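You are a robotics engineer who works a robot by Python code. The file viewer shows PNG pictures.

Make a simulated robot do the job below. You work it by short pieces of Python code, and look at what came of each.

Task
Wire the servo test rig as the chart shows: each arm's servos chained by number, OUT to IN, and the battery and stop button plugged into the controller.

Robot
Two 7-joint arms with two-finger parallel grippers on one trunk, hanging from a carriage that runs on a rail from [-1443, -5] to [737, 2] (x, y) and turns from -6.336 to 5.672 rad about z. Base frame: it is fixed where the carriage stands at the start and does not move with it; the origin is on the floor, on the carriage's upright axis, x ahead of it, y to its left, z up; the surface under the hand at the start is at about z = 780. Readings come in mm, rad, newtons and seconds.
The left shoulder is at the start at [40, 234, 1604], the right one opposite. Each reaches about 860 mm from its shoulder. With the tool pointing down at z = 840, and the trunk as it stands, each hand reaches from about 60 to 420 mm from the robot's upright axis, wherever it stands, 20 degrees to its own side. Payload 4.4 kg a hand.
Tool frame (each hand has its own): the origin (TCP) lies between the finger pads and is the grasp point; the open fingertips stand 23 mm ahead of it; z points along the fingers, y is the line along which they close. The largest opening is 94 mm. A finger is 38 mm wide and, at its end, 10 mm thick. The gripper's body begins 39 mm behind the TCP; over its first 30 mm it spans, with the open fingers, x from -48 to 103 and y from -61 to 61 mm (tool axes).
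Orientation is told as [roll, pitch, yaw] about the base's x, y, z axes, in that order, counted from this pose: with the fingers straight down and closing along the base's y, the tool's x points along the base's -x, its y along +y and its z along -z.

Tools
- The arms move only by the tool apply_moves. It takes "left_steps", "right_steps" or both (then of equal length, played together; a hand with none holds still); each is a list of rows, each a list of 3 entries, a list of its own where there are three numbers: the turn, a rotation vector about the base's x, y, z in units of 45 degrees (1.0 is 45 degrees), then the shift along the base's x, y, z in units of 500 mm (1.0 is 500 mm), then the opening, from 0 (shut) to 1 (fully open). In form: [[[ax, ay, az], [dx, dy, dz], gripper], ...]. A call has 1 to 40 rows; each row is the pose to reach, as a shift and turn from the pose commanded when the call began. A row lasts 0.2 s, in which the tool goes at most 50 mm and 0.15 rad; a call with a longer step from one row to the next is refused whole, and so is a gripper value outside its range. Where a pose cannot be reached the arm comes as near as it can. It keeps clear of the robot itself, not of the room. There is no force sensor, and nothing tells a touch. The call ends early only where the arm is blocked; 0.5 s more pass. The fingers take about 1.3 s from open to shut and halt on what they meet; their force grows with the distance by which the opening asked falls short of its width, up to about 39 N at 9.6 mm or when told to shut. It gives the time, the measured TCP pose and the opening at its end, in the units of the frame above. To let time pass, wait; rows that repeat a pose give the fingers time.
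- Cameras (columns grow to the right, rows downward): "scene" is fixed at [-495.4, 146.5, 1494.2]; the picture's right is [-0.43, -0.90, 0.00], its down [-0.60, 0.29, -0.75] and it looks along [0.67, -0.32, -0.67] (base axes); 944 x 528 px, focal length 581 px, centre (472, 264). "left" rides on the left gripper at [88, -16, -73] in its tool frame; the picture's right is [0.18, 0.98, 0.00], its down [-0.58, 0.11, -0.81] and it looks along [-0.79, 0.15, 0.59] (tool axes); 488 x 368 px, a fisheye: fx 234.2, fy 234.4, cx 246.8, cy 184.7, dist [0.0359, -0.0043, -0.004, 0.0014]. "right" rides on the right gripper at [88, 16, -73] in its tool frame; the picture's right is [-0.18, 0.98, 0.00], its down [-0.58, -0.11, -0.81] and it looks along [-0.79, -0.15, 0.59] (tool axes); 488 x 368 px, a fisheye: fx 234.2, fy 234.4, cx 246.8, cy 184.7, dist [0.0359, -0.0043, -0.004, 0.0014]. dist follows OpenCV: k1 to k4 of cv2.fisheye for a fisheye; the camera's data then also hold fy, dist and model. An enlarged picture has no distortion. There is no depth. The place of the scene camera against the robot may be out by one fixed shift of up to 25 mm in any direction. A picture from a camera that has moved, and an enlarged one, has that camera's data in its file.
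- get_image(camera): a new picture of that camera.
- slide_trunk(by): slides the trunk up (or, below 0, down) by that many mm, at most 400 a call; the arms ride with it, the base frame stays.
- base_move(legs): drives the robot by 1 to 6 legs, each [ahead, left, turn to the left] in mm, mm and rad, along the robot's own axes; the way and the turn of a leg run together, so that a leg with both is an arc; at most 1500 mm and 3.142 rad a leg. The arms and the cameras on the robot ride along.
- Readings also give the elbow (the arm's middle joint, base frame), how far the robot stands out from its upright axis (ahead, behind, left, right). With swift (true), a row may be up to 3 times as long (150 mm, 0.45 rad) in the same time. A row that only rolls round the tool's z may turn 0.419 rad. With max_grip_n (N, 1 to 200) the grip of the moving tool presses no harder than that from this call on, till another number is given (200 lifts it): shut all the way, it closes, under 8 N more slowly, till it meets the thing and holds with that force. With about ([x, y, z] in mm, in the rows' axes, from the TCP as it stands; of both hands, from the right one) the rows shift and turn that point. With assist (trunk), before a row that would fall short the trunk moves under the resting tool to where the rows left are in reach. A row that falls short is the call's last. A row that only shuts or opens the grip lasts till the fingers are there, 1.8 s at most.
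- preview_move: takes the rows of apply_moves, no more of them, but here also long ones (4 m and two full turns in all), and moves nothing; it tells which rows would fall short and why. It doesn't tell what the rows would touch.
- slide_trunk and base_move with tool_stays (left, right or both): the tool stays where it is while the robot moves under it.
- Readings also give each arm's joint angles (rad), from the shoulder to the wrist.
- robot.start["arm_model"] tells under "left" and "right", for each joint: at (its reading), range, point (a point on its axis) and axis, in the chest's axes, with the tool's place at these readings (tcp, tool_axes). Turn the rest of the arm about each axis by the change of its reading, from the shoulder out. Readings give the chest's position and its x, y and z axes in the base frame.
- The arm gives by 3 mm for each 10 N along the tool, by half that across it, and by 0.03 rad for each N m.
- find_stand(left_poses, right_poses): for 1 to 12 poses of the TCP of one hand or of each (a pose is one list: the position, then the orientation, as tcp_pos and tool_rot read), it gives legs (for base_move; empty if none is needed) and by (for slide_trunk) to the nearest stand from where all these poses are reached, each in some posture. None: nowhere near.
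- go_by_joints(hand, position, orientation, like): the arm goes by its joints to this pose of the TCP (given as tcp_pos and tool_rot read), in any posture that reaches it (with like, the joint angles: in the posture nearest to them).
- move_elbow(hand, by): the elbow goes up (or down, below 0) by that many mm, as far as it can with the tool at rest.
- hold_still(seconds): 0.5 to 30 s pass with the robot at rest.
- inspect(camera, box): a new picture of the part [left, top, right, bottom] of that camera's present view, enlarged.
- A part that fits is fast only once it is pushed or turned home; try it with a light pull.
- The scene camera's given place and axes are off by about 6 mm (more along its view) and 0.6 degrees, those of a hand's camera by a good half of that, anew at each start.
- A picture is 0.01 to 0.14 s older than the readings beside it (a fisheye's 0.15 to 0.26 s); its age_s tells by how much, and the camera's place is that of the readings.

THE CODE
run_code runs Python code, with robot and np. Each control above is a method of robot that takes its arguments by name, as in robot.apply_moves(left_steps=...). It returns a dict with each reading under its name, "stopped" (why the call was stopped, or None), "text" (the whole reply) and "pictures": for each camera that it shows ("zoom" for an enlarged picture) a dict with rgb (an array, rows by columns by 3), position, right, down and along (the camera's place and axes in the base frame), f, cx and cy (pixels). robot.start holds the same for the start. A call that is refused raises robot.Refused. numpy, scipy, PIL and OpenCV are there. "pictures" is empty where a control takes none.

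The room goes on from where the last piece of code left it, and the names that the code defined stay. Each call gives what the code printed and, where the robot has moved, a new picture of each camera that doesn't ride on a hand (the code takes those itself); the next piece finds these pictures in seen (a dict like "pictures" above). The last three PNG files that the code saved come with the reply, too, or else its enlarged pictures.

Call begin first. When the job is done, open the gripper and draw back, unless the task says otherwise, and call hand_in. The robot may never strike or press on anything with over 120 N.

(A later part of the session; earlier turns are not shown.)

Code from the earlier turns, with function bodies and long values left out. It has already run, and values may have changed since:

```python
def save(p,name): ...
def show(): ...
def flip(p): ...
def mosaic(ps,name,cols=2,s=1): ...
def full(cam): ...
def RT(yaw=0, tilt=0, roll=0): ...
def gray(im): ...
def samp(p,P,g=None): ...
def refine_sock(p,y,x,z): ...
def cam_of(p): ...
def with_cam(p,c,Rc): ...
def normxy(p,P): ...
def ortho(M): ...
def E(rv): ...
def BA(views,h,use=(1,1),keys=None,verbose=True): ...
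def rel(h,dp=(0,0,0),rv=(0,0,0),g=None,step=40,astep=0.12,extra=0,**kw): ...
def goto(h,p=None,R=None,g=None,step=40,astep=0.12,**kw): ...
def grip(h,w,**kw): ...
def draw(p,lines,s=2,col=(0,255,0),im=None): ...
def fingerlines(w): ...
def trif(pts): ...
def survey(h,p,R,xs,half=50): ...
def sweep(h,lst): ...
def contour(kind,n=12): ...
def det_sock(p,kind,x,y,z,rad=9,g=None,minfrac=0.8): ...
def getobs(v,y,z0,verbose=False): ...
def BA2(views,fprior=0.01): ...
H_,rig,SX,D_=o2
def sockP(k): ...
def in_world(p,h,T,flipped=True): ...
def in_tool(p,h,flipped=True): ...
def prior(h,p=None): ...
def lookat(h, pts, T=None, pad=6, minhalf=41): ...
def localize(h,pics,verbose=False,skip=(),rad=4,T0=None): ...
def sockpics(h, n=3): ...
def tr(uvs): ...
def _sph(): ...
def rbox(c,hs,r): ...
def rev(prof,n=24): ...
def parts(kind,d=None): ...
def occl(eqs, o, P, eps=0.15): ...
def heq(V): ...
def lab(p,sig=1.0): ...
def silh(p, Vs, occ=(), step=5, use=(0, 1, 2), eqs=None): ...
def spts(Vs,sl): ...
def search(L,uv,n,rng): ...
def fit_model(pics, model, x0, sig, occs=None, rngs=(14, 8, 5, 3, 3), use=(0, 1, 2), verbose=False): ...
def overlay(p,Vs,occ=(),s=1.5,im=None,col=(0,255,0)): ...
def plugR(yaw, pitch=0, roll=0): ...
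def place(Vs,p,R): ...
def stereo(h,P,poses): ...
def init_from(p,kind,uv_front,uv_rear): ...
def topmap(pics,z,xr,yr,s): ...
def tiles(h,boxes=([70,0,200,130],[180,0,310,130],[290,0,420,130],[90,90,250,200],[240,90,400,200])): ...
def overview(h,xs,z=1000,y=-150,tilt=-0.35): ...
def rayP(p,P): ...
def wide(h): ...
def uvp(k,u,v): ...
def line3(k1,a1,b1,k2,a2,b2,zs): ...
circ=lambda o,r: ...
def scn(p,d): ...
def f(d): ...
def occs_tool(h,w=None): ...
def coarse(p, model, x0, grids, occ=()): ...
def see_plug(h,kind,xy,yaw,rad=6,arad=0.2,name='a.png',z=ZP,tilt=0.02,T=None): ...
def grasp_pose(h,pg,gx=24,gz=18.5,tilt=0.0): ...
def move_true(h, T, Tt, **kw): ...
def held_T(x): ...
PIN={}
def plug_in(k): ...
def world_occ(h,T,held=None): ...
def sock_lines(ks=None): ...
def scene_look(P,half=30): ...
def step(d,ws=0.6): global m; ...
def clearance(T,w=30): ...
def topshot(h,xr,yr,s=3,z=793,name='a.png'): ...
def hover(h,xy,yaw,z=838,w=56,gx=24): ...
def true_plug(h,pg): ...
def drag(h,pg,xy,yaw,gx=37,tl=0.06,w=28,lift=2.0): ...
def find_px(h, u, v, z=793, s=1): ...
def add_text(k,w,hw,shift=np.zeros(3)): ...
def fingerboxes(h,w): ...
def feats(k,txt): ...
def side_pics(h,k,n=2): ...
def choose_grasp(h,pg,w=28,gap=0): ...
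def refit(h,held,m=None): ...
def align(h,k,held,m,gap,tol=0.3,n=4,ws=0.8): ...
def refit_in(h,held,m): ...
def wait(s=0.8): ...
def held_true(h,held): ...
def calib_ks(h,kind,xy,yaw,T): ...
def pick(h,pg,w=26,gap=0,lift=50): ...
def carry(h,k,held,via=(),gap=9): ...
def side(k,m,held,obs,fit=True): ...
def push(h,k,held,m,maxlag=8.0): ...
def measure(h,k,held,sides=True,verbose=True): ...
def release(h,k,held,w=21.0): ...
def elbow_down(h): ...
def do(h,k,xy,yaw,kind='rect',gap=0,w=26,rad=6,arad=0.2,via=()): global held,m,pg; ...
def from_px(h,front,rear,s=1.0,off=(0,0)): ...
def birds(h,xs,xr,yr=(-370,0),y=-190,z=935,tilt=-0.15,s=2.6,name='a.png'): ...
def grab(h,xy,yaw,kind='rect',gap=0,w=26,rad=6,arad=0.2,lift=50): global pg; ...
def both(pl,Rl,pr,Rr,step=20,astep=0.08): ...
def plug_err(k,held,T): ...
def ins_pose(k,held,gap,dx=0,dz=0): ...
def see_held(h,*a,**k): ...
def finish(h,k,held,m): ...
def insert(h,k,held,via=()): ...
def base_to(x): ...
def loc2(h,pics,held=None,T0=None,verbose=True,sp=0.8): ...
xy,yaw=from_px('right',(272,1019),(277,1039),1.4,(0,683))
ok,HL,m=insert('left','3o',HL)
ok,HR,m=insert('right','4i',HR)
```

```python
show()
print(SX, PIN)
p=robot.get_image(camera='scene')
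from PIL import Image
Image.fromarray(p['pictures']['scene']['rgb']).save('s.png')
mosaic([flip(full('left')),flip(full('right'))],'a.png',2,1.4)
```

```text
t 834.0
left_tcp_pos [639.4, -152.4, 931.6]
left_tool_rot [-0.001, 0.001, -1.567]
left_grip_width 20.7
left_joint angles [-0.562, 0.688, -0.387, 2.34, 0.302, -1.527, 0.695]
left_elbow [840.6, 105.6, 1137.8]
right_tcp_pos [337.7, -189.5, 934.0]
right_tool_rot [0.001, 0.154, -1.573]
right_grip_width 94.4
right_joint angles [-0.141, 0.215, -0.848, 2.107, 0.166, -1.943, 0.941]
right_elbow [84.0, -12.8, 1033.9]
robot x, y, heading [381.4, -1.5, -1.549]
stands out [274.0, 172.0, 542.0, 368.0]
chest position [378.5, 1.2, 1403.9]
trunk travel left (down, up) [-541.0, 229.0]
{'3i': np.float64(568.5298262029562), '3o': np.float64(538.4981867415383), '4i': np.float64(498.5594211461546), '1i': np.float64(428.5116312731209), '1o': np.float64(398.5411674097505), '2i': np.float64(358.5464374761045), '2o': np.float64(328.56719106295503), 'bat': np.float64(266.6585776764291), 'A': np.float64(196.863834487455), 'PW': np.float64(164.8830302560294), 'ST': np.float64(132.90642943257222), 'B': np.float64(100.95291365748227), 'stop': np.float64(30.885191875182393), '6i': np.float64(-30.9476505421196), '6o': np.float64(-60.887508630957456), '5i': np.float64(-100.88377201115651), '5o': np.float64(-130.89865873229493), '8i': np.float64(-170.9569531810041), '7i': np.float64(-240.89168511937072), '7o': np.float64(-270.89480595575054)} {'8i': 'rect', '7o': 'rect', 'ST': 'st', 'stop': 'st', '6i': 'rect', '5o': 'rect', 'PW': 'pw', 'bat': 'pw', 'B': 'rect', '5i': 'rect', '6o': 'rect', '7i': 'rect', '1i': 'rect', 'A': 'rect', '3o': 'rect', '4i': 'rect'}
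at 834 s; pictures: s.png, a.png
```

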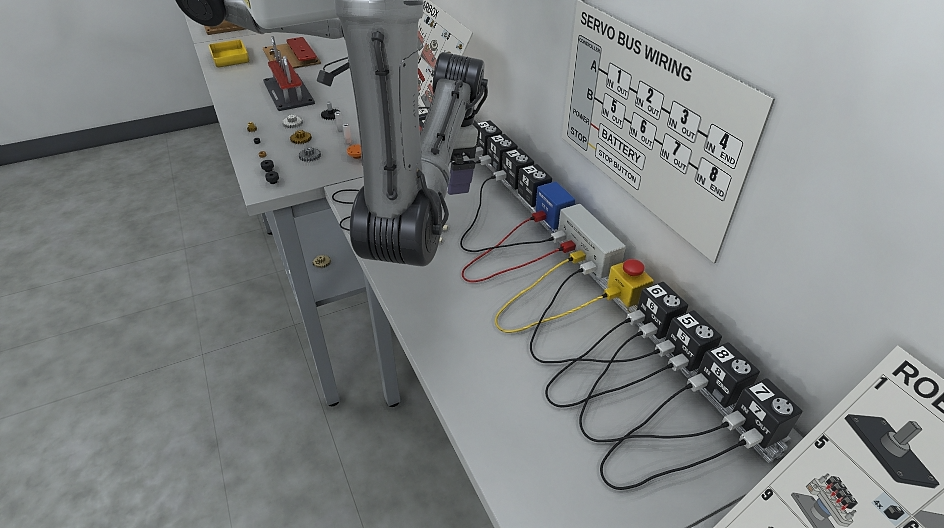

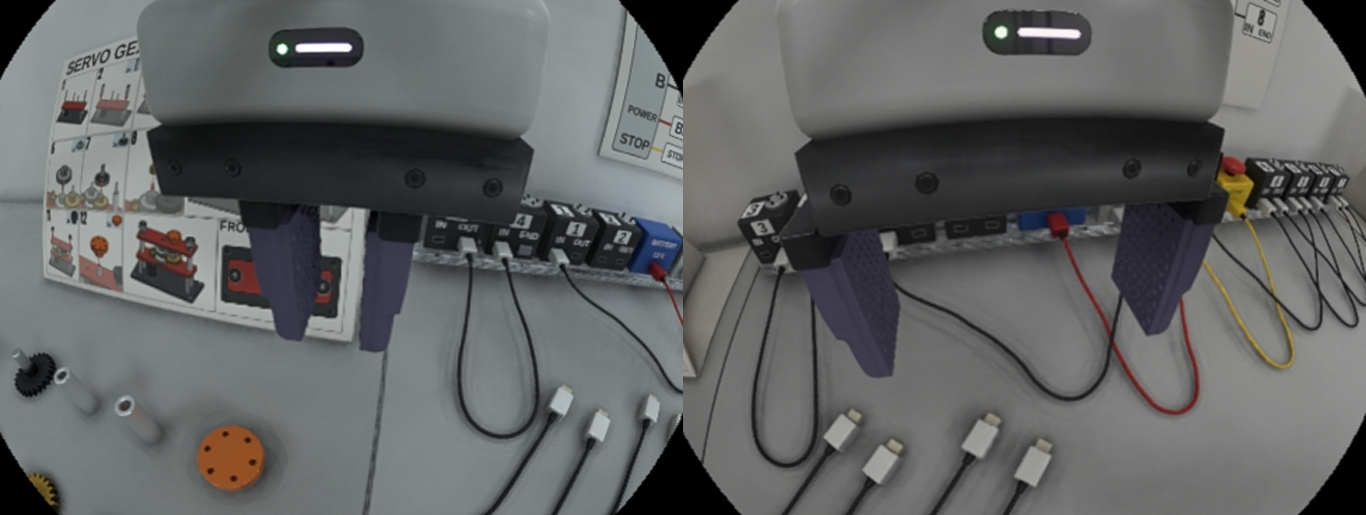

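```python
HR=grab('right',(326,-157),-0.70,rad=8,arad=0.3)
goto('right',[215,-150,880],RT(-0.45),step=15,astep=0.06)
goto('left',[395,-150,890],RT(-0.6),g=56/94,step=25,astep=0.08); wait(0.6)
show()
mosaic(HR['ims'][:2]+[flip(full('left')),flip(full('right'))],'a.png',2,1.4)
```

```text
plug [ 325.82 -158.1   787.62] ypr [-0.68, 0.01, -0.004] sd [0.21 0.21 0.31] {0: (112, 0.95), 1: (22, 1.0), 2: (41, 1.0)} coarse 4.8
grasp 24 18.0 0 (165.4, 203.3)
held [-23.64   0.76  22.51] ypr [0.005, 0.013, -0.011] sd [0.25 0.04 0.21] [0.002, 0.004, 0.006] {0: (142, 0.79), 1: (25, 1.0), 2: (52, 0.85)}
held [-25.27   0.26  18.14] ypr [0.007, 0.01, -0.008] sd [0.25 0.04 0.2 ] [0.002, 0.004, 0.006] {0: (142, 0.83), 1: (25, 1.0), 2: (52, 0.92)}
width 14.9
held [-25.84   0.93  17.44] ypr [-0.006, 0.014, -0.001] sd [0.18 0.07 0.15] [0.002, 0.003, 0.007] {0: (41, 0.49), 1: (16, 1.0), 2: (51, 0.9)}
t 849.3
left_tcp_pos [396.8, -150.9, 889.8]
left_tool_rot [0.004, 0.004, -2.166]
left_grip_width 55.8
left_joint angles [-0.211, 0.223, -0.998, 2.009, -0.061, -1.714, 0.391]
left_elbow [668.7, 26.6, 1040.0]
right_tcp_pos [215.1, -147.8, 878.9]
right_tool_rot [0.0, -0.002, -2.024]
right_grip_width 15.0
right_joint angles [-0.449, 0.487, -0.649, 2.169, 0.072, -1.522, 1.255]
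right_elbow [-14.8, 77.5, 1087.4]
robot x, y, heading [381.4, -1.5, -1.549]
stands out [273.0, 162.0, 365.0, 472.0]
chest position [377.8, -0.3, 1404.0]
trunk travel left (down, up) [-541.0, 229.0]
at 849 s; pictures: scene, a.png
```

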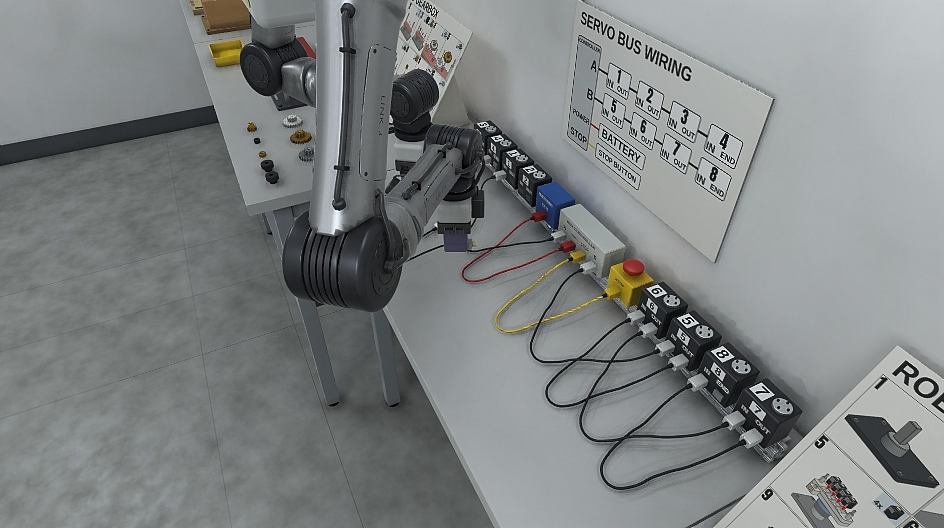

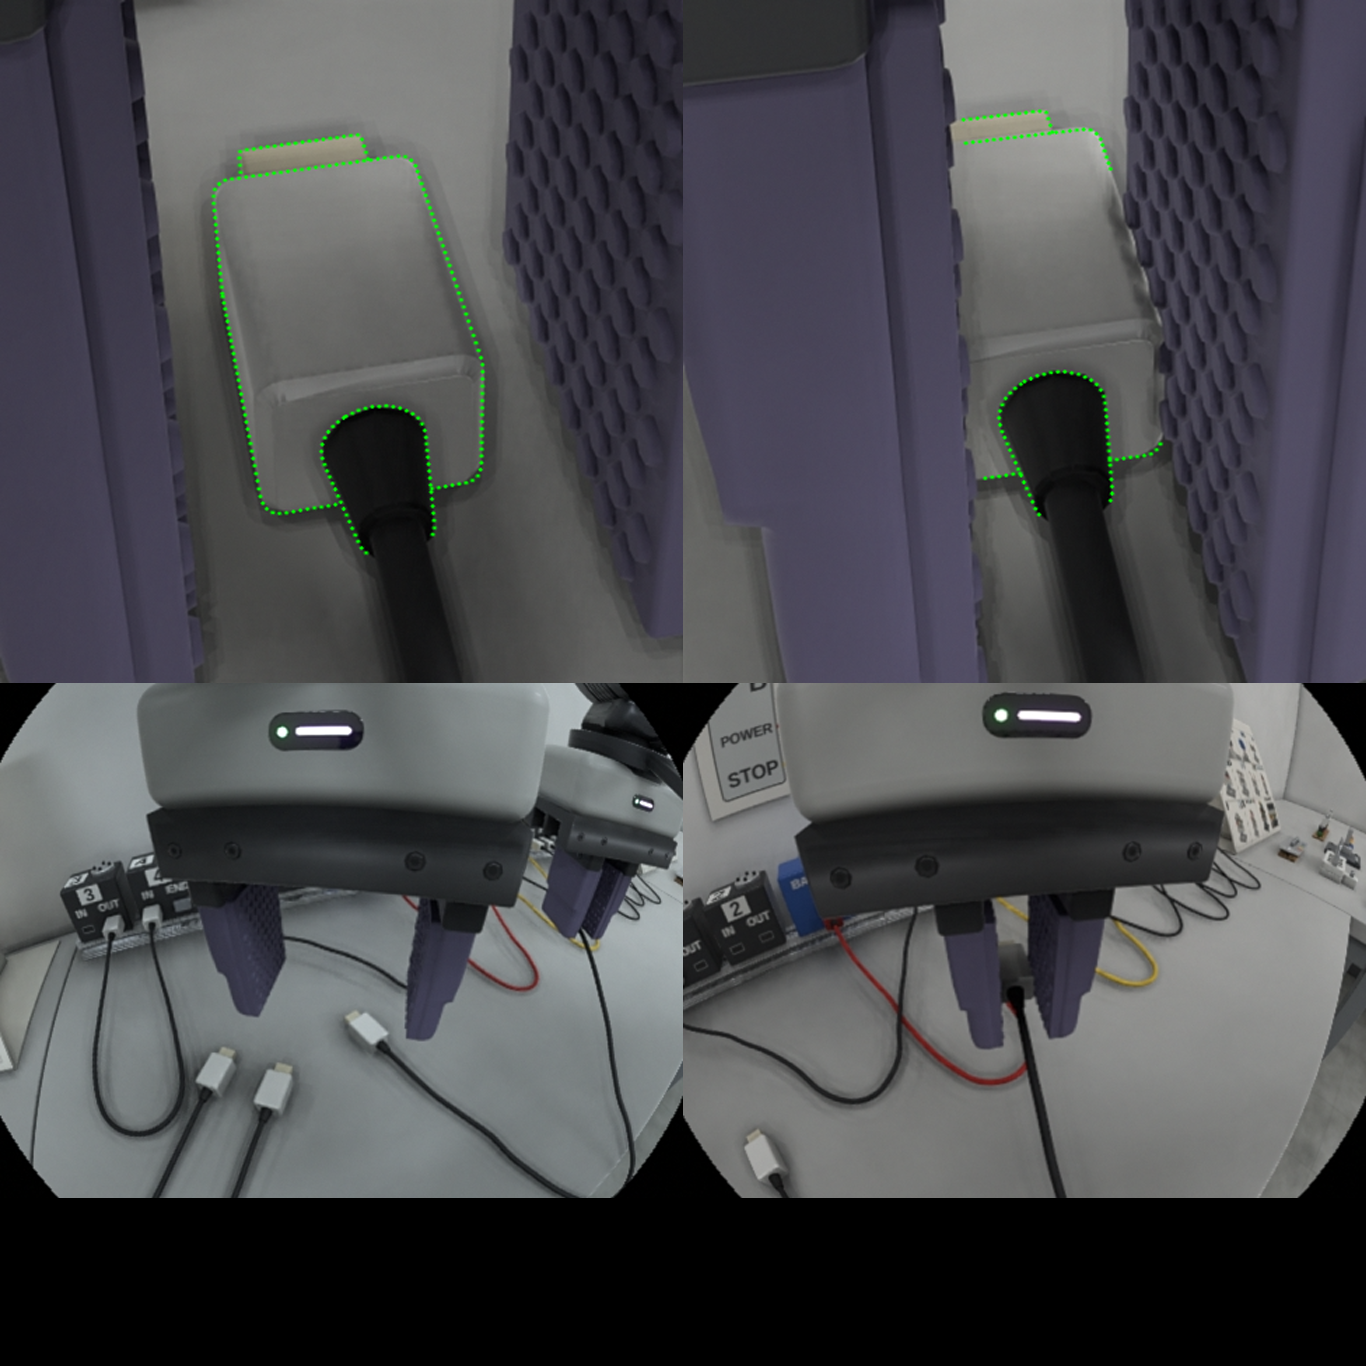

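```python
xy,yaw=from_px('left',(357,1018),(380,1036),1.4,(0,683))
im=lookat('left',[[xy[0],xy[1],790]],pad=30)
save(flip(im),'b.png') if False else None
mosaic([flip(im)],'a.png',1,1.0)
```

```text
guess [ 365.32 -190.76] 0.3250045323646713 21.353493871187794
at 849 s; pictures: a.png
```

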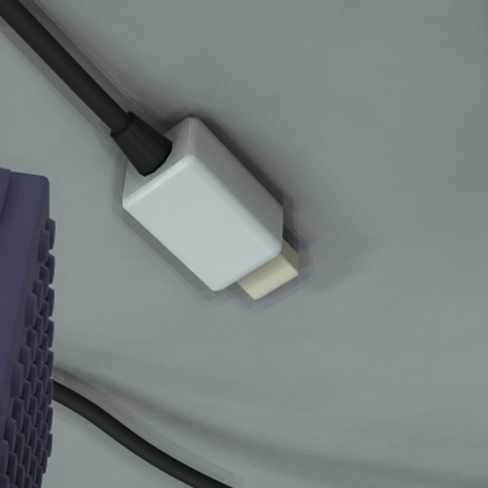

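```python
goto('right',[205,-160,880],RT(-0.1),step=10,astep=0.05)
goto('left',[370,-160,885],RT(0.15),g=56/94,step=20,astep=0.08); wait(0.6)
mosaic([flip(full('left')),flip(full('right'))],'a.png',2,1.4)
```

```text
at 854 s; pictures: scene, a.png
```

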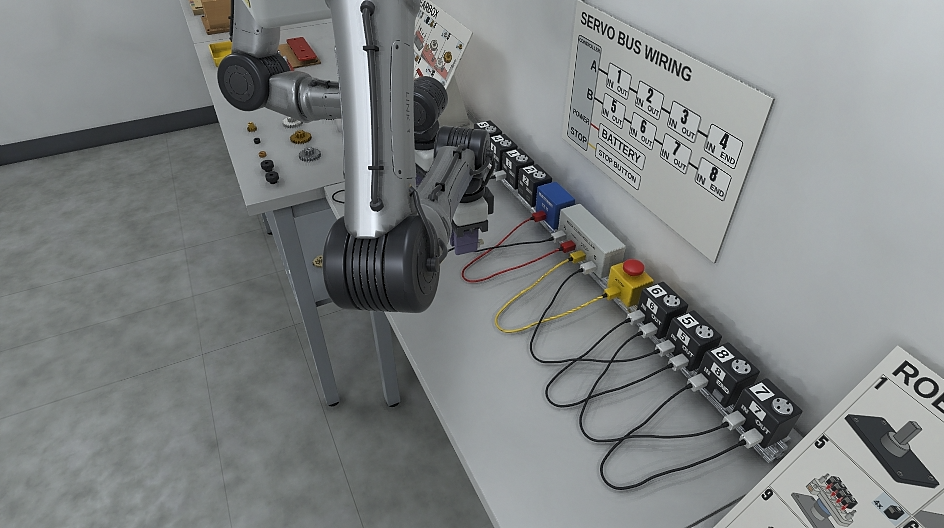

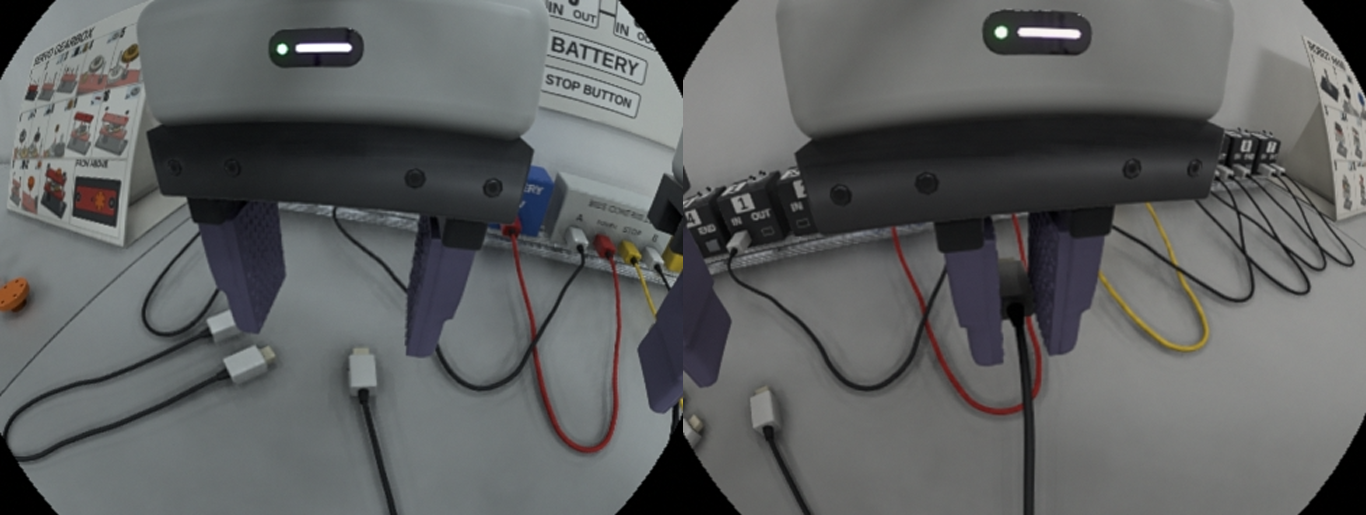

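```python
xy,yaw=from_px('left',(361,354),(363,381),1.4,(0,0))
HL=grab('left',xy,yaw,rad=8,arad=0.3)
both([385,-190,925],RT(0),[245,-190,925],RT(0),step=15,astep=0.06)
both([398,-290,915],RT(0),[268,-280,915],RT(0),step=15)
both([398,-305,868],RT(0),[268,-280,885],RT(0),step=15); wait(0.5)
show()
mosaic(HL['ims'][:2]+[flip(full('left')),flip(full('right'))],'a.png',2,1.4)
```

```text
guess [ 364.71 -192.94] 0.3413868038964413 20.223048483404103
plug [ 363.91 -191.61  787.75] ypr [0.334, 0.01, 0.002] sd [0.14 0.28 0.31] {0: (113, 0.94), 1: (22, 1.0), 2: (41, 0.93)} coarse 4.8
grasp 24 18.0 0 (135.7, 221.8)
held [-22.37  -0.88  21.37] ypr [0.002, 0.016, 0.013] sd [0.25 0.04 0.2 ] [0.002, 0.004, 0.006] {0: (136, 0.93), 1: (24, 1.0), 2: (48, 0.85)}
held [-23.55  -0.07  18.5 ] ypr [0.002, 0.017, 0.016] sd [0.25 0.04 0.2 ] [0.002, 0.004, 0.006] {0: (136, 0.91), 1: (23, 1.0), 2: (48, 0.83)}
width 14.6
held [-23.61  -0.74  18.44] ypr [-0.002, 0.013, 0.002] sd [0.18 0.07 0.15] [0.003, 0.004, 0.007] {0: (37, 0.84), 1: (15, 0.93), 2: (49, 0.84)}
t 867.8
left_tcp_pos [397.3, -305.4, 867.2]
left_tool_rot [0.0, 0.0, -1.574]
left_grip_width 14.6
left_joint angles [-0.042, -0.002, -0.663, 1.7, -0.028, -1.669, 0.637]
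left_elbow [591.1, -44.0, 1026.3]
right_tcp_pos [267.2, -279.3, 883.9]
right_tool_rot [-0.002, 0.001, -1.575]
right_grip_width 15.0
right_joint angles [-0.035, 0.377, -0.764, 1.953, 0.244, -1.658, 0.852]
right_elbow [27.7, -55.1, 1048.3]
robot x, y, heading [381.4, -1.5, -1.549]
stands out [361.0, 94.0, 303.0, 429.0]
chest position [377.8, -0.3, 1403.9]
trunk travel left (down, up) [-541.0, 229.0]
at 868 s; pictures: scene, a.png
```

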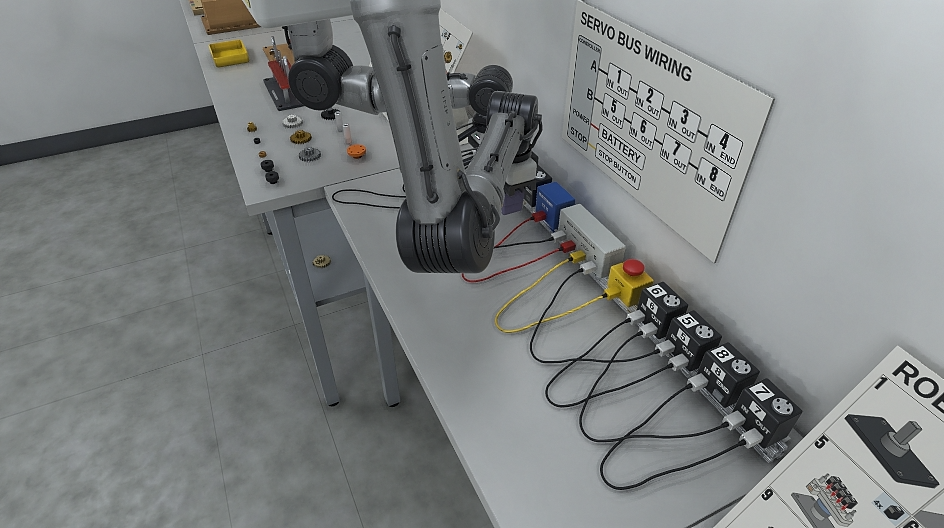

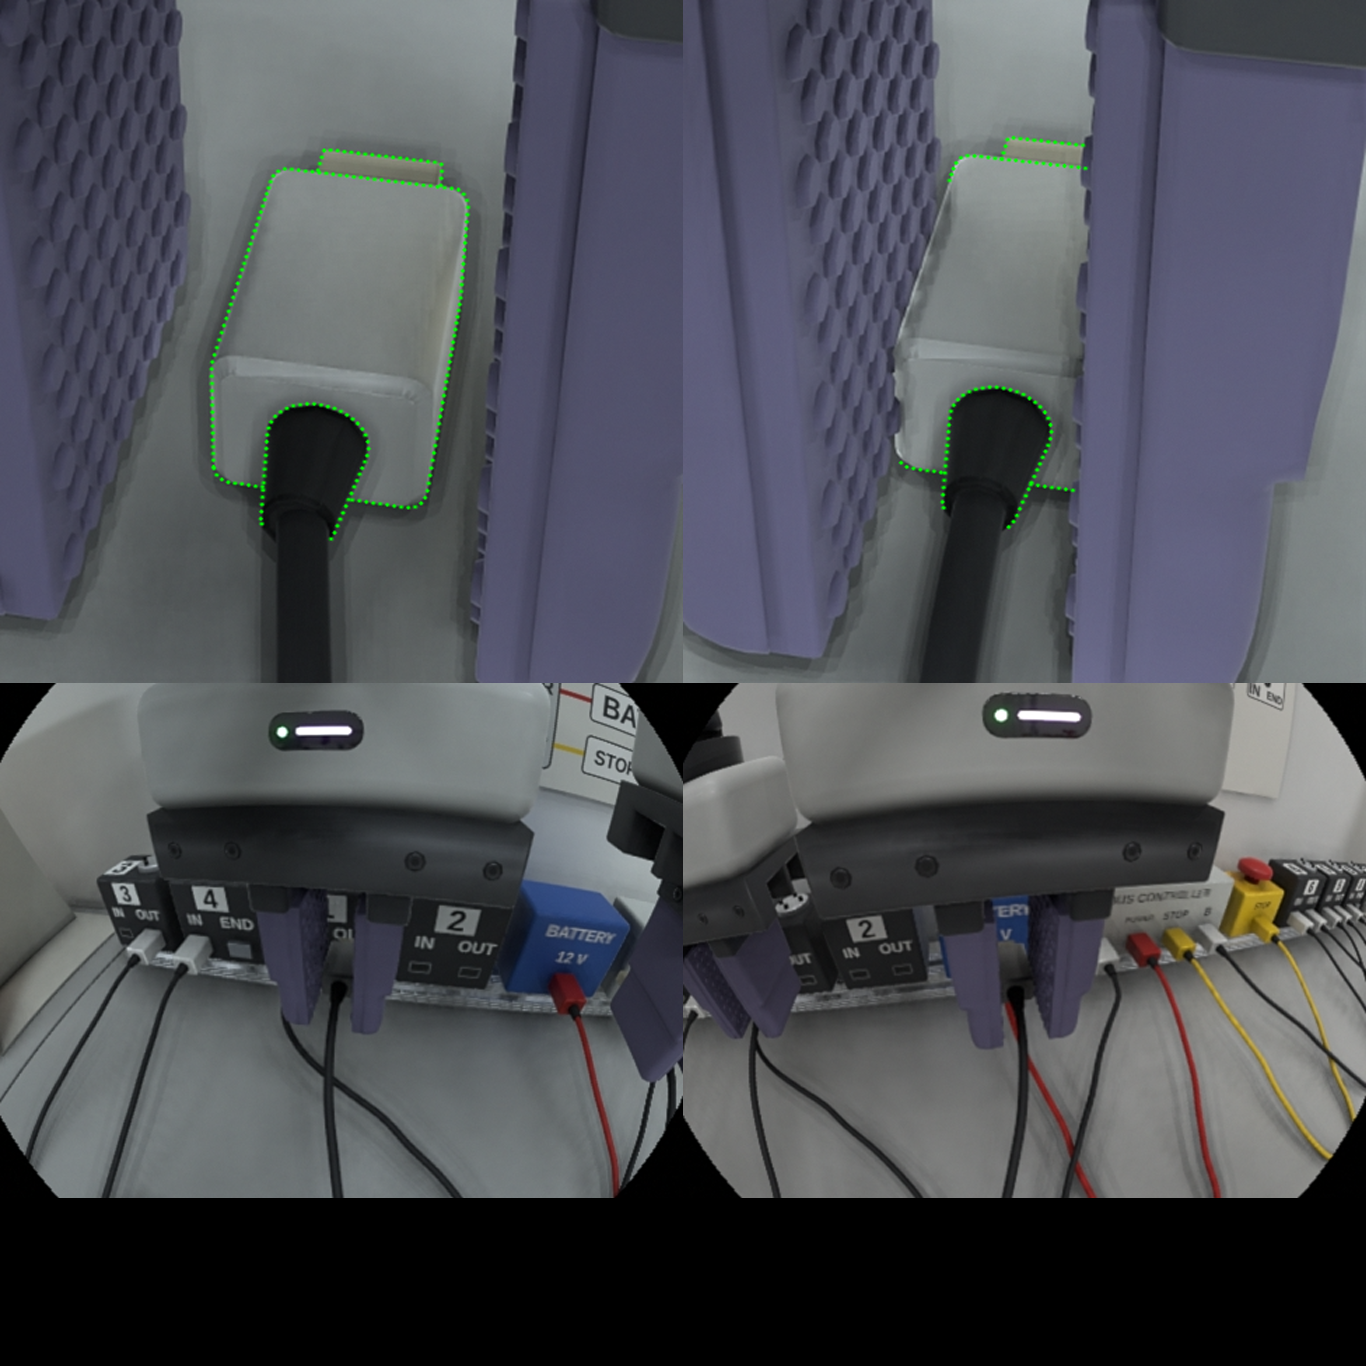

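```python
ok,HL,m=insert('left','1o',HL); print(ok)
```

```text
held [-23.67  -0.74  18.36] ypr [-0.002, 0.006, 0.002] sd [0.12 0.06 0.09] [0.002, 0.004, 0.004] {0: (36, 0.86), 1: (15, 0.67), 2: (49, 1.0)}
clear (11.5, 185.8) (5.8, 185.7)
   tip-socket [ 0.56 11.28 19.6 ] ang [ 1. -0. -2.] inl 511 / 511 sd [0.06 0.05 0.06]
loc 1o:28/28 1o':36/36 2i:48/48 2o:48/48 2i':48/48 2o':69/69 4i':46/46 4e':94/94 T [ 397.66 -315.99  840.5 ] corr [ 0.41 -0.05  0.99] sd [0.05 0.05 0.07]
   tip-socket [-1.45  9.66  0.29] ang [ 0. -0. -2.] inl 417 / 417 sd [0.05 0.05 0.07]
held [-23.68  -0.73  18.35] ypr [-0.002, 0.005, 0.002] sd [0.12 0.06 0.09] [0.002, 0.004, 0.004] {0: (34, 0.88), 1: (14, 0.29), 2: (47, 1.0)}
   tip-socket [ 0.89  3.57 -0.2 ] ang [-0. -0. -3.] inl 509 / 509 sd [0.05 0.04 0.05]
   tip-socket [ 0.42  2.67 -0.27] ang [-0.  0. -3.] inl 511 / 513 sd [0.05 0.04 0.05]
   tip-socket [ 0.46  2.68 -0.29] ang [-0. -0. -3.] inl 511 / 513 sd [0.05 0.04 0.05]
   tip-socket [ 0.46  2.68 -0.29] ang [-0. -0. -3.] inl 511 / 513 sd [0.05 0.04 0.05]
   tip-socket [-0.53  3.2  -0.38] ang [ 0. -0. -2.] inl 520 / 523 sd [0.05 0.04 0.05]
held [-23.67  -0.74  18.36] ypr [-0.002, 0.006, 0.002] sd [0.12 0.06 0.09] [0.002, 0.004, 0.004] {0: (34, 0.88), 1: (14, 0.36), 2: (47, 1.0)}
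   step 3.0 depth -0.77 x -0.48 z 0.23 lag [-0.05 -0.58 -0.61] inl 518/518
   step 3.0 depth 1.03 x -0.35 z 0.20 lag [-0.22 -1.74 -0.67] inl 501/501
   step 3.0 depth 2.10 x -0.25 z 0.23 lag [-0.32 -3.58 -0.84] inl 496/496
   step 1.5 depth 2.51 x -0.24 z 0.24 lag [-0.32 -4.65 -0.89] inl 496/496
   step 1.5 depth 3.08 x -0.22 z 0.21 lag [-0.38 -5.54 -0.87] inl 494/494
   step 1.5 depth 6.26 x -0.23 z 0.18 lag [-0.3  -3.94 -0.75] inl 492/492
   step 1.5 depth 7.48 x -0.16 z 0.11 lag [-0.39 -4.18 -0.69] inl 493/493
   step 1.5 depth 7.51 x -0.16 z 0.10 lag [-0.39 -5.63 -0.73] inl 492/492
   pull test: depth 7.51 -> 7.49 [-0.37  1.86 -0.62]
SEATED 1o front gap -0.45 [-0.09 -7.64  0.11] [ 3.  1. -1.] {0: (91, 0.79), 2: (49, 1.0)}
True
at 894 s; pictures: scene, a.png
```

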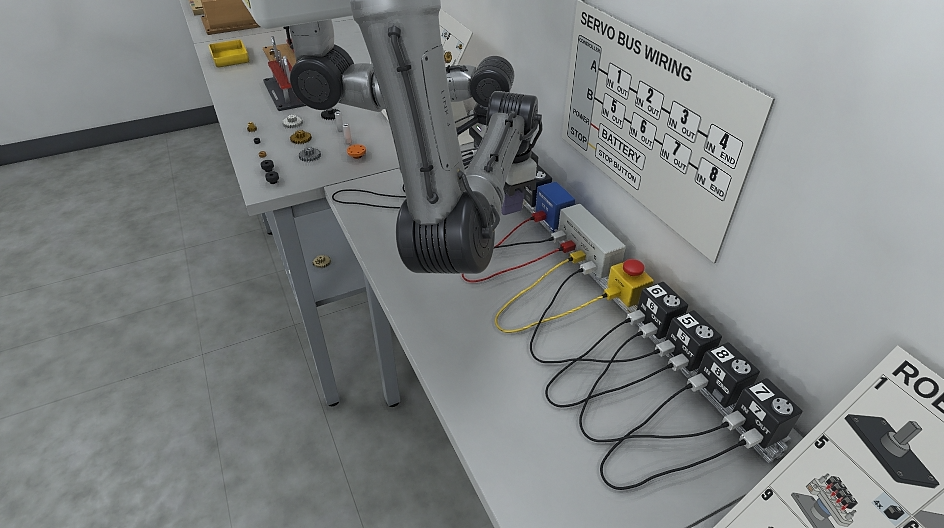

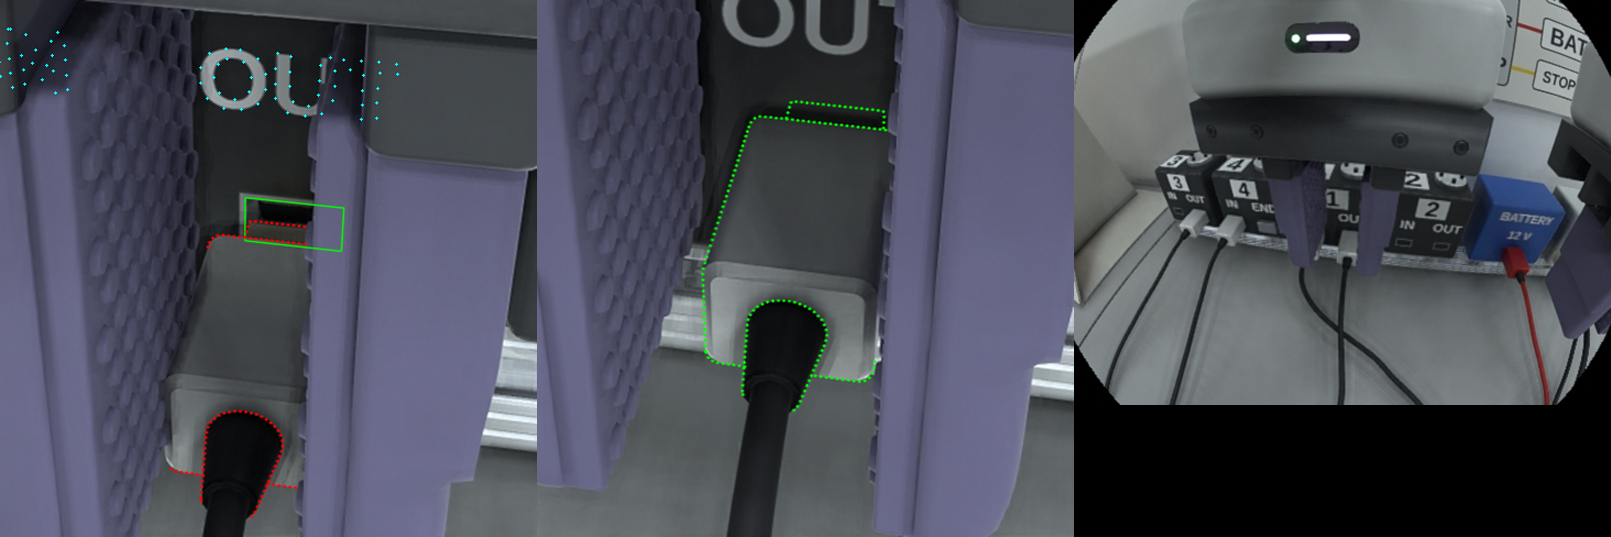

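```python
goto('left',[440,-270,915],RT(0),step=20)
goto('left',[560,-200,925],RT(0),step=25)
goto('right',[358,-300,880],RT(0),step=12); wait(0.3)
ok,HR,m=insert('right','2i',HR); print(ok)
```

```text
held [-25.84   0.91  17.4 ] ypr [-0.007, 0.012, -0.001] sd [0.11 0.05 0.09] [0.002, 0.003, 0.004] {0: (41, 0.44), 1: (16, 1.0), 2: (51, 1.0)}
clear (10.4, 227.3) (7.5, 227.3)
   tip-socket [-0.95 12.15 19.38] ang [ 0. -1.  3.] inl 274 / 274 sd [0.08 0.06 0.08]
loc 2i:26/26 T [ 357.87 -313.95  838.06] corr [-0.42 -0.13  0.14] sd [0.15 0.64 0.44]
   tip-socket [ 0.46  9.79 -0.79] ang [ 0. -1.  1.] inl 26 / 26 sd [0.15 0.64 0.44]
held [-25.81   0.9   17.41] ypr [-0.008, 0.014, -0.001] sd [0.12 0.06 0.09] [0.002, 0.003, 0.004] {0: (37, 0.65), 1: (14, 1.0), 2: (48, 1.0)}
   tip-socket [-0.48  1.96  0.13] ang [ 1. -1.  2.] inl 196 / 205 sd [0.07 0.06 0.07]
   tip-socket [-1.01  3.38  0.05] ang [ 2. -0.  2.] inl 164 / 171 sd [0.07 0.06 0.07]
   tip-socket [0.02 2.93 0.08] ang [ 1. -1.  2.] inl 173 / 180 sd [0.07 0.06 0.07]
held [-25.81   0.9   17.38] ypr [-0.008, 0.013, -0.002] sd [0.12 0.06 0.09] [0.002, 0.003, 0.004] {0: (37, 0.7), 1: (14, 0.86), 2: (48, 1.0)}
   step 3.0 depth -0.55 x 0.17 z -0.10 lag [-0.12 -0.75  0.12] inl 207/217
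   step 3.0 depth 1.17 x 0.31 z -0.12 lag [-0.27 -2.05  0.15] inl 226/244
   step 3.0 depth 2.26 x 0.22 z -0.18 lag [-0.19 -3.89  0.09] inl 248/257
   step 1.5 depth 3.10 x 0.25 z -0.17 lag [-0.21 -4.6   0.16] inl 257/269
   step 1.5 depth 3.82 x 0.28 z -0.18 lag [-0.27 -5.35  0.13] inl 274/291
   step 1.5 depth 6.39 x 0.26 z -0.20 lag [-0.23 -4.27  0.18] inl 276/291
   step 1.5 depth 7.97 x 0.29 z -0.19 lag [-0.29 -4.09  0.16] inl 274/292
   step 1.5 depth 8.01 x 0.29 z -0.18 lag [-0.33 -5.53  0.15] inl 278/292
   pull test: depth 8.01 -> 8.07 [-0.37  1.89  0.41]
SEATED 2i front gap -0.34 [ 0.44 -7.53  0.31] [-5.  1.  1.] {0: (108, 0.84), 2: (52, 1.0)}
True
at 924 s; pictures: scene, a.png
```

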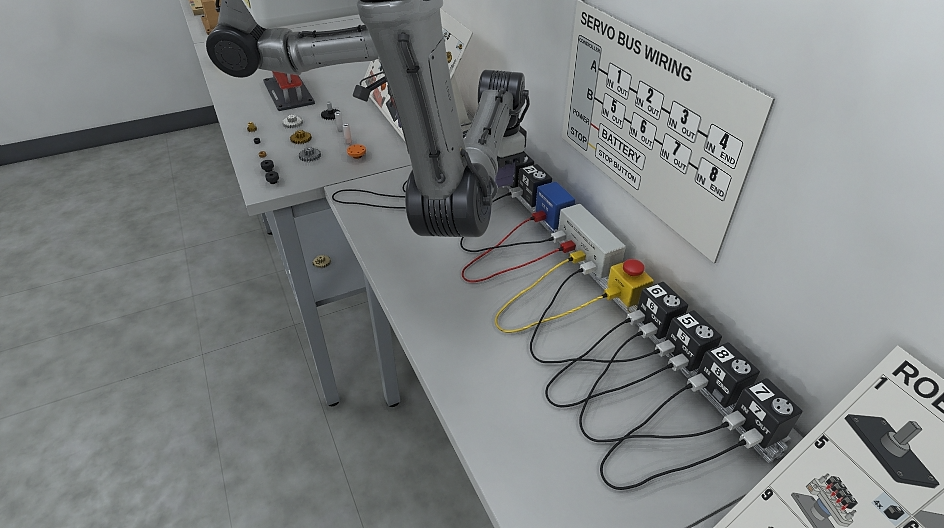

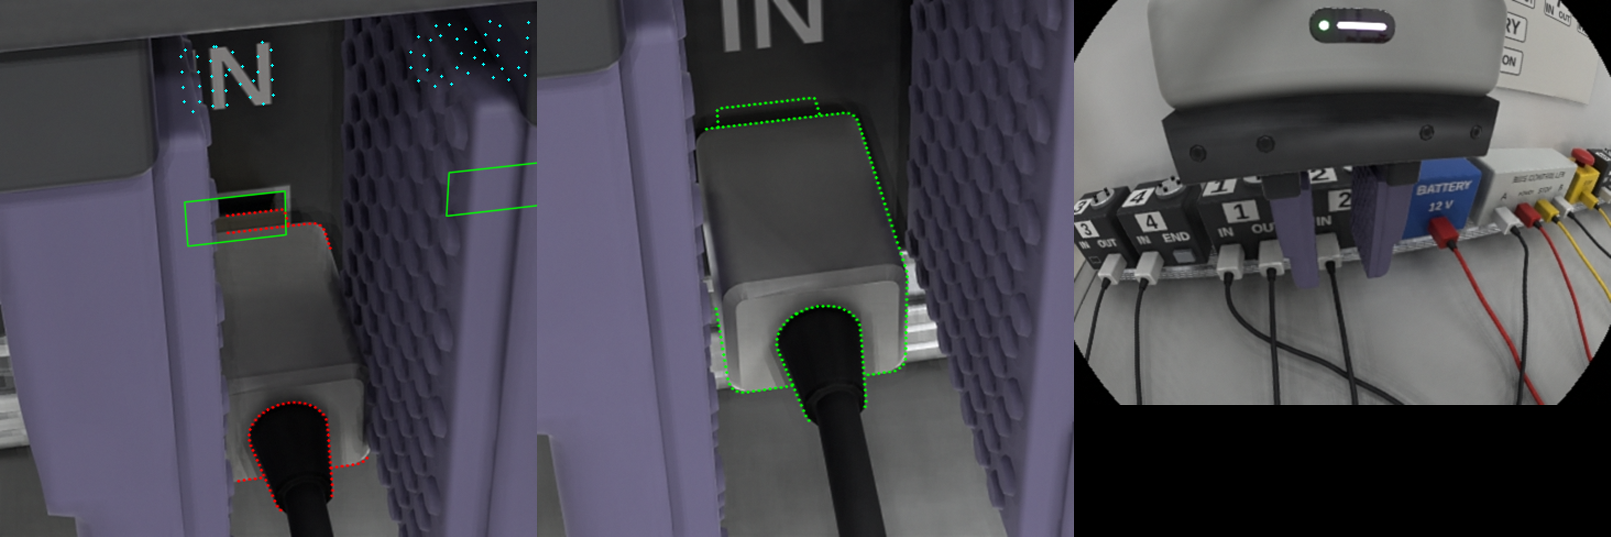

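```python
goto('left',[640,-150,930],RT(0),step=25)
goto('right',[358,-270,915],RT(0),step=20)
pics=birds('right',[430],(270,640),(-370,0),y=-170,z=925,s=2.6)
```

```text
[154.9, -22.0, 1029.6]
at 928 s; pictures: scene, a.png
```

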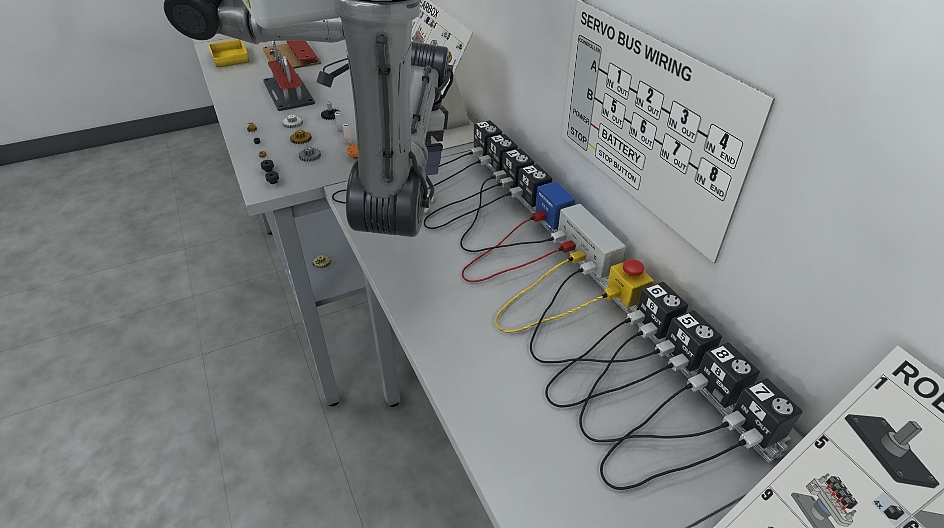

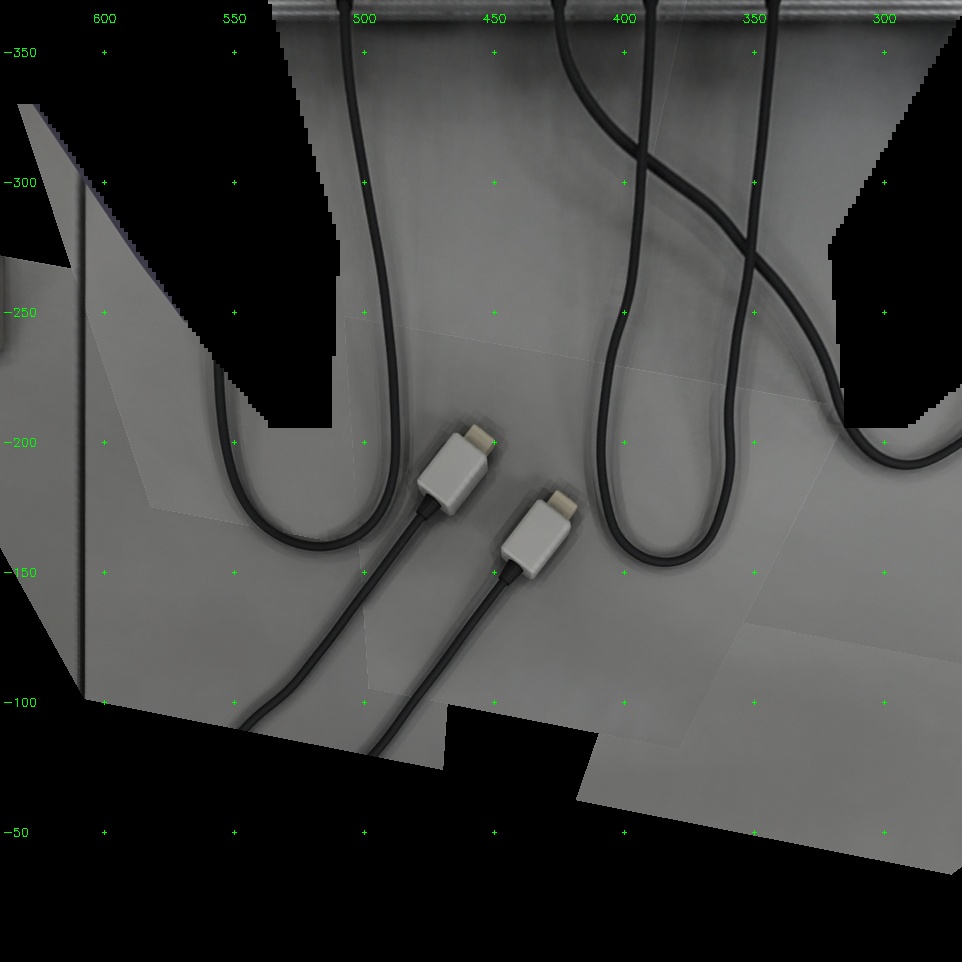

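```python
HR=grab('right',(427,-171),-0.66,rad=6,arad=0.2)
goto('right',[320,-160,885],RT(-0.2),step=12,astep=0.05)
goto('left',[485,-160,890],RT(-0.2),g=56/94,step=25,astep=0.08); wait(0.6)
show()
mosaic(HR['ims'][:2]+[flip(full('left')),flip(full('right'))],'a.png',2,1.4)
```

```text
plug [ 427.86 -170.84  788.56] ypr [-0.661, 0.01, -0.002] sd [0.19 0.2  0.28] {0: (124, 0.95), 1: (25, 1.0), 2: (44, 1.0)} coarse 4.8
grasp 24 18.0 0 (153.0, 136.0)
held [-23.79   0.2   21.38] ypr [-0.003, 0.008, -0.008] sd [0.24 0.04 0.21] [0.002, 0.004, 0.006] {0: (141, 0.88), 1: (25, 0.96), 2: (52, 0.92)}
held [-23.7    1.47  17.75] ypr [-0.004, 0.008, -0.008] sd [0.25 0.04 0.2 ] [0.002, 0.004, 0.006] {0: (144, 0.84), 1: (25, 1.0), 2: (52, 0.9)}
width 14.8
held [-23.73   0.97  17.82] ypr [-0.007, 0.015, -0.002] sd [0.17 0.07 0.14] [0.003, 0.003, 0.006] {0: (62, 0.71), 1: (16, 1.0), 2: (52, 0.88)}
t 942.9
left_tcp_pos [484.2, -162.9, 889.3]
left_tool_rot [0.002, 0.0, -1.772]
left_grip_width 55.8
left_joint angles [-0.396, 0.284, -0.682, 2.128, -0.045, -1.648, 0.506]
left_elbow [696.5, 86.5, 1057.4]
right_tcp_pos [320.1, -157.7, 884.6]
right_tool_rot [-0.004, -0.001, -1.769]
right_grip_width 14.8
right_joint angles [-0.246, 0.319, -0.92, 2.066, -0.012, -1.663, 1.175]
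right_elbow [47.0, 24.6, 1047.1]
robot x, y, heading [381.4, -1.5, -1.549]
stands out [273.0, 156.0, 395.0, 403.0]
chest position [378.2, 0.4, 1404.4]
trunk travel left (down, up) [-541.0, 229.0]
at 943 s; pictures: scene, a.png
```

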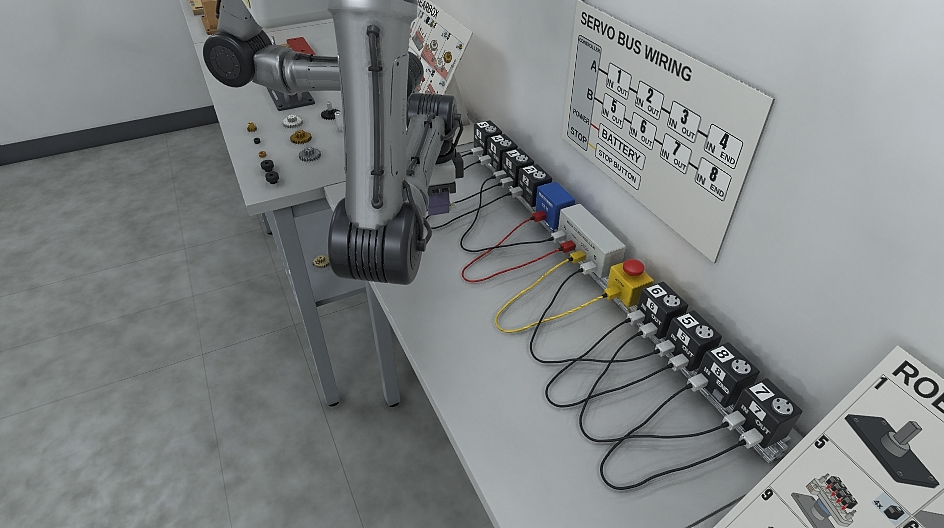

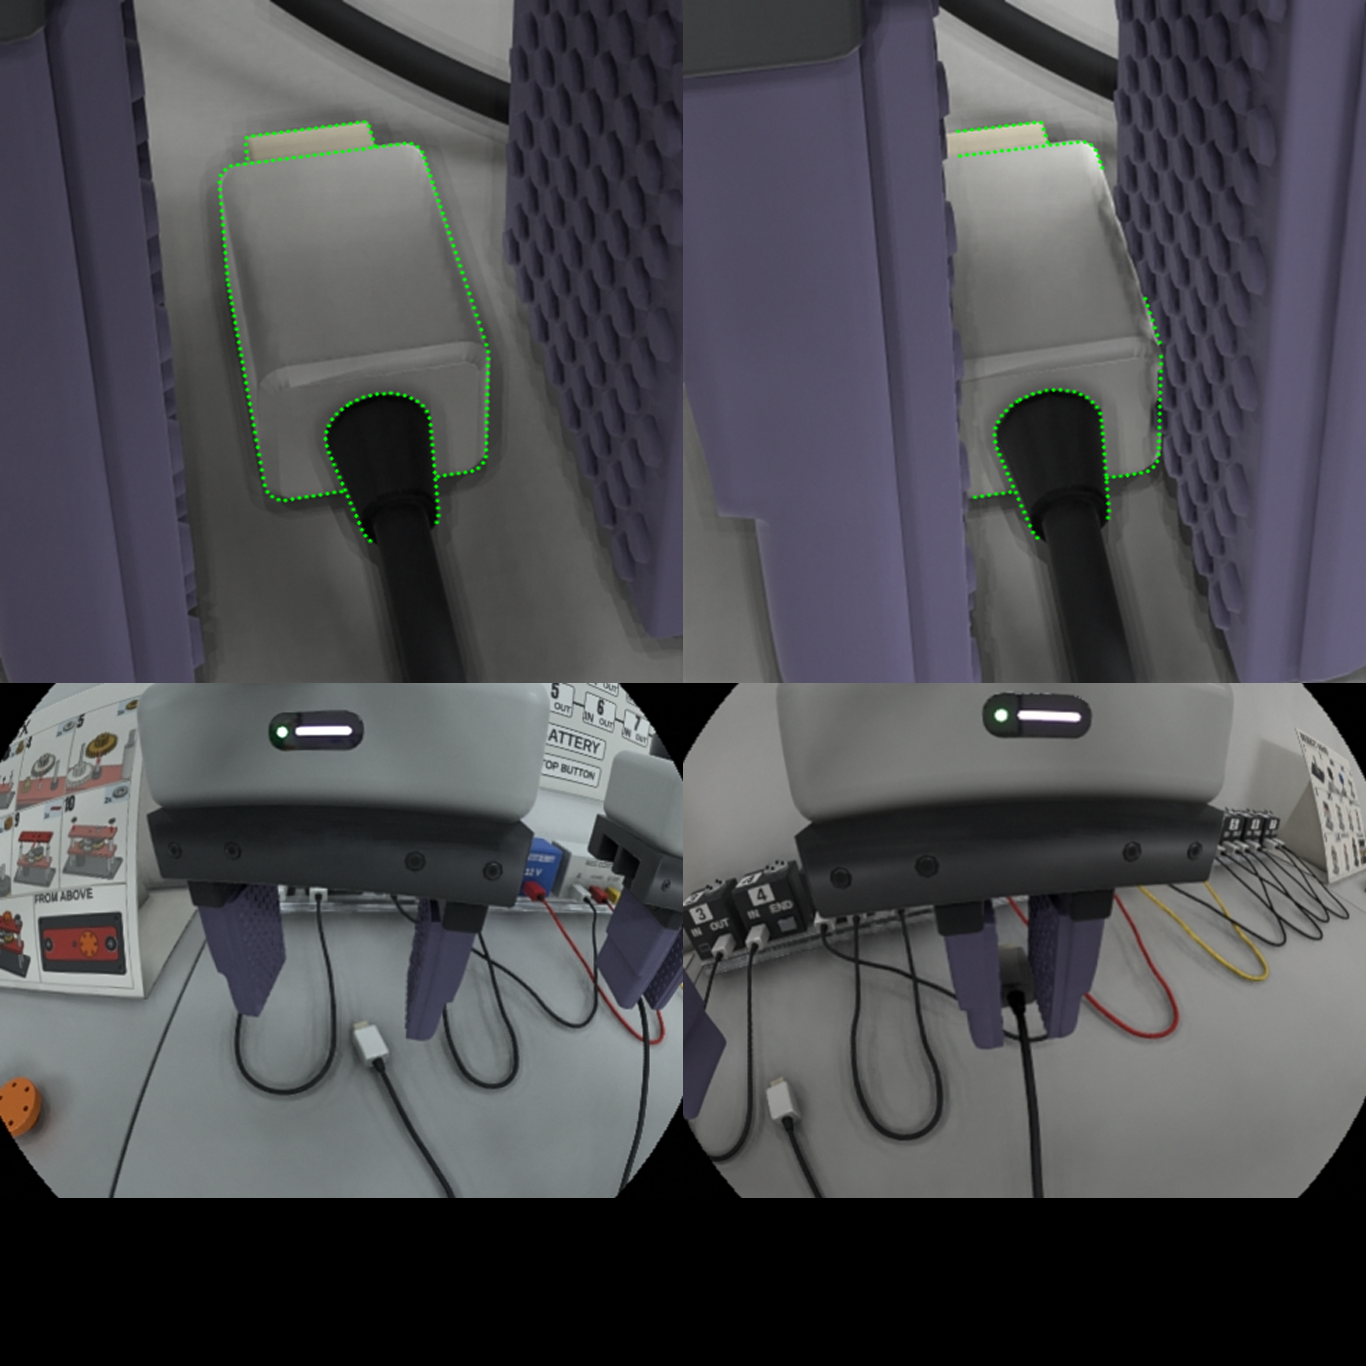

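```python
xy,yaw=from_px('left',(367,1028),(375,1053),1.4,(0,683))
hover('left',xy,yaw); pg=see_plug('left','rect',xy,yaw,rad=8,arad=0.3)
Image.fromarray(topmap(tiles('left'),784,(400,540),(-260,-120),5)).save('b.png')
mosaic([pg['im'],flip(full('left'))],'a.png',2,1.4)
```

```text
guess [ 464.58 -202.83] 0.16259643882344296 20.567534439045826
plug [ 465.96 -202.    787.51] ypr [0.288, 0.014, 0.0] sd [0.11 0.25 0.27] {0: (112, 0.94), 1: (22, 1.0), 2: (40, 0.93)} coarse 4.6
at 945 s; pictures: scene, b.png, a.png
```

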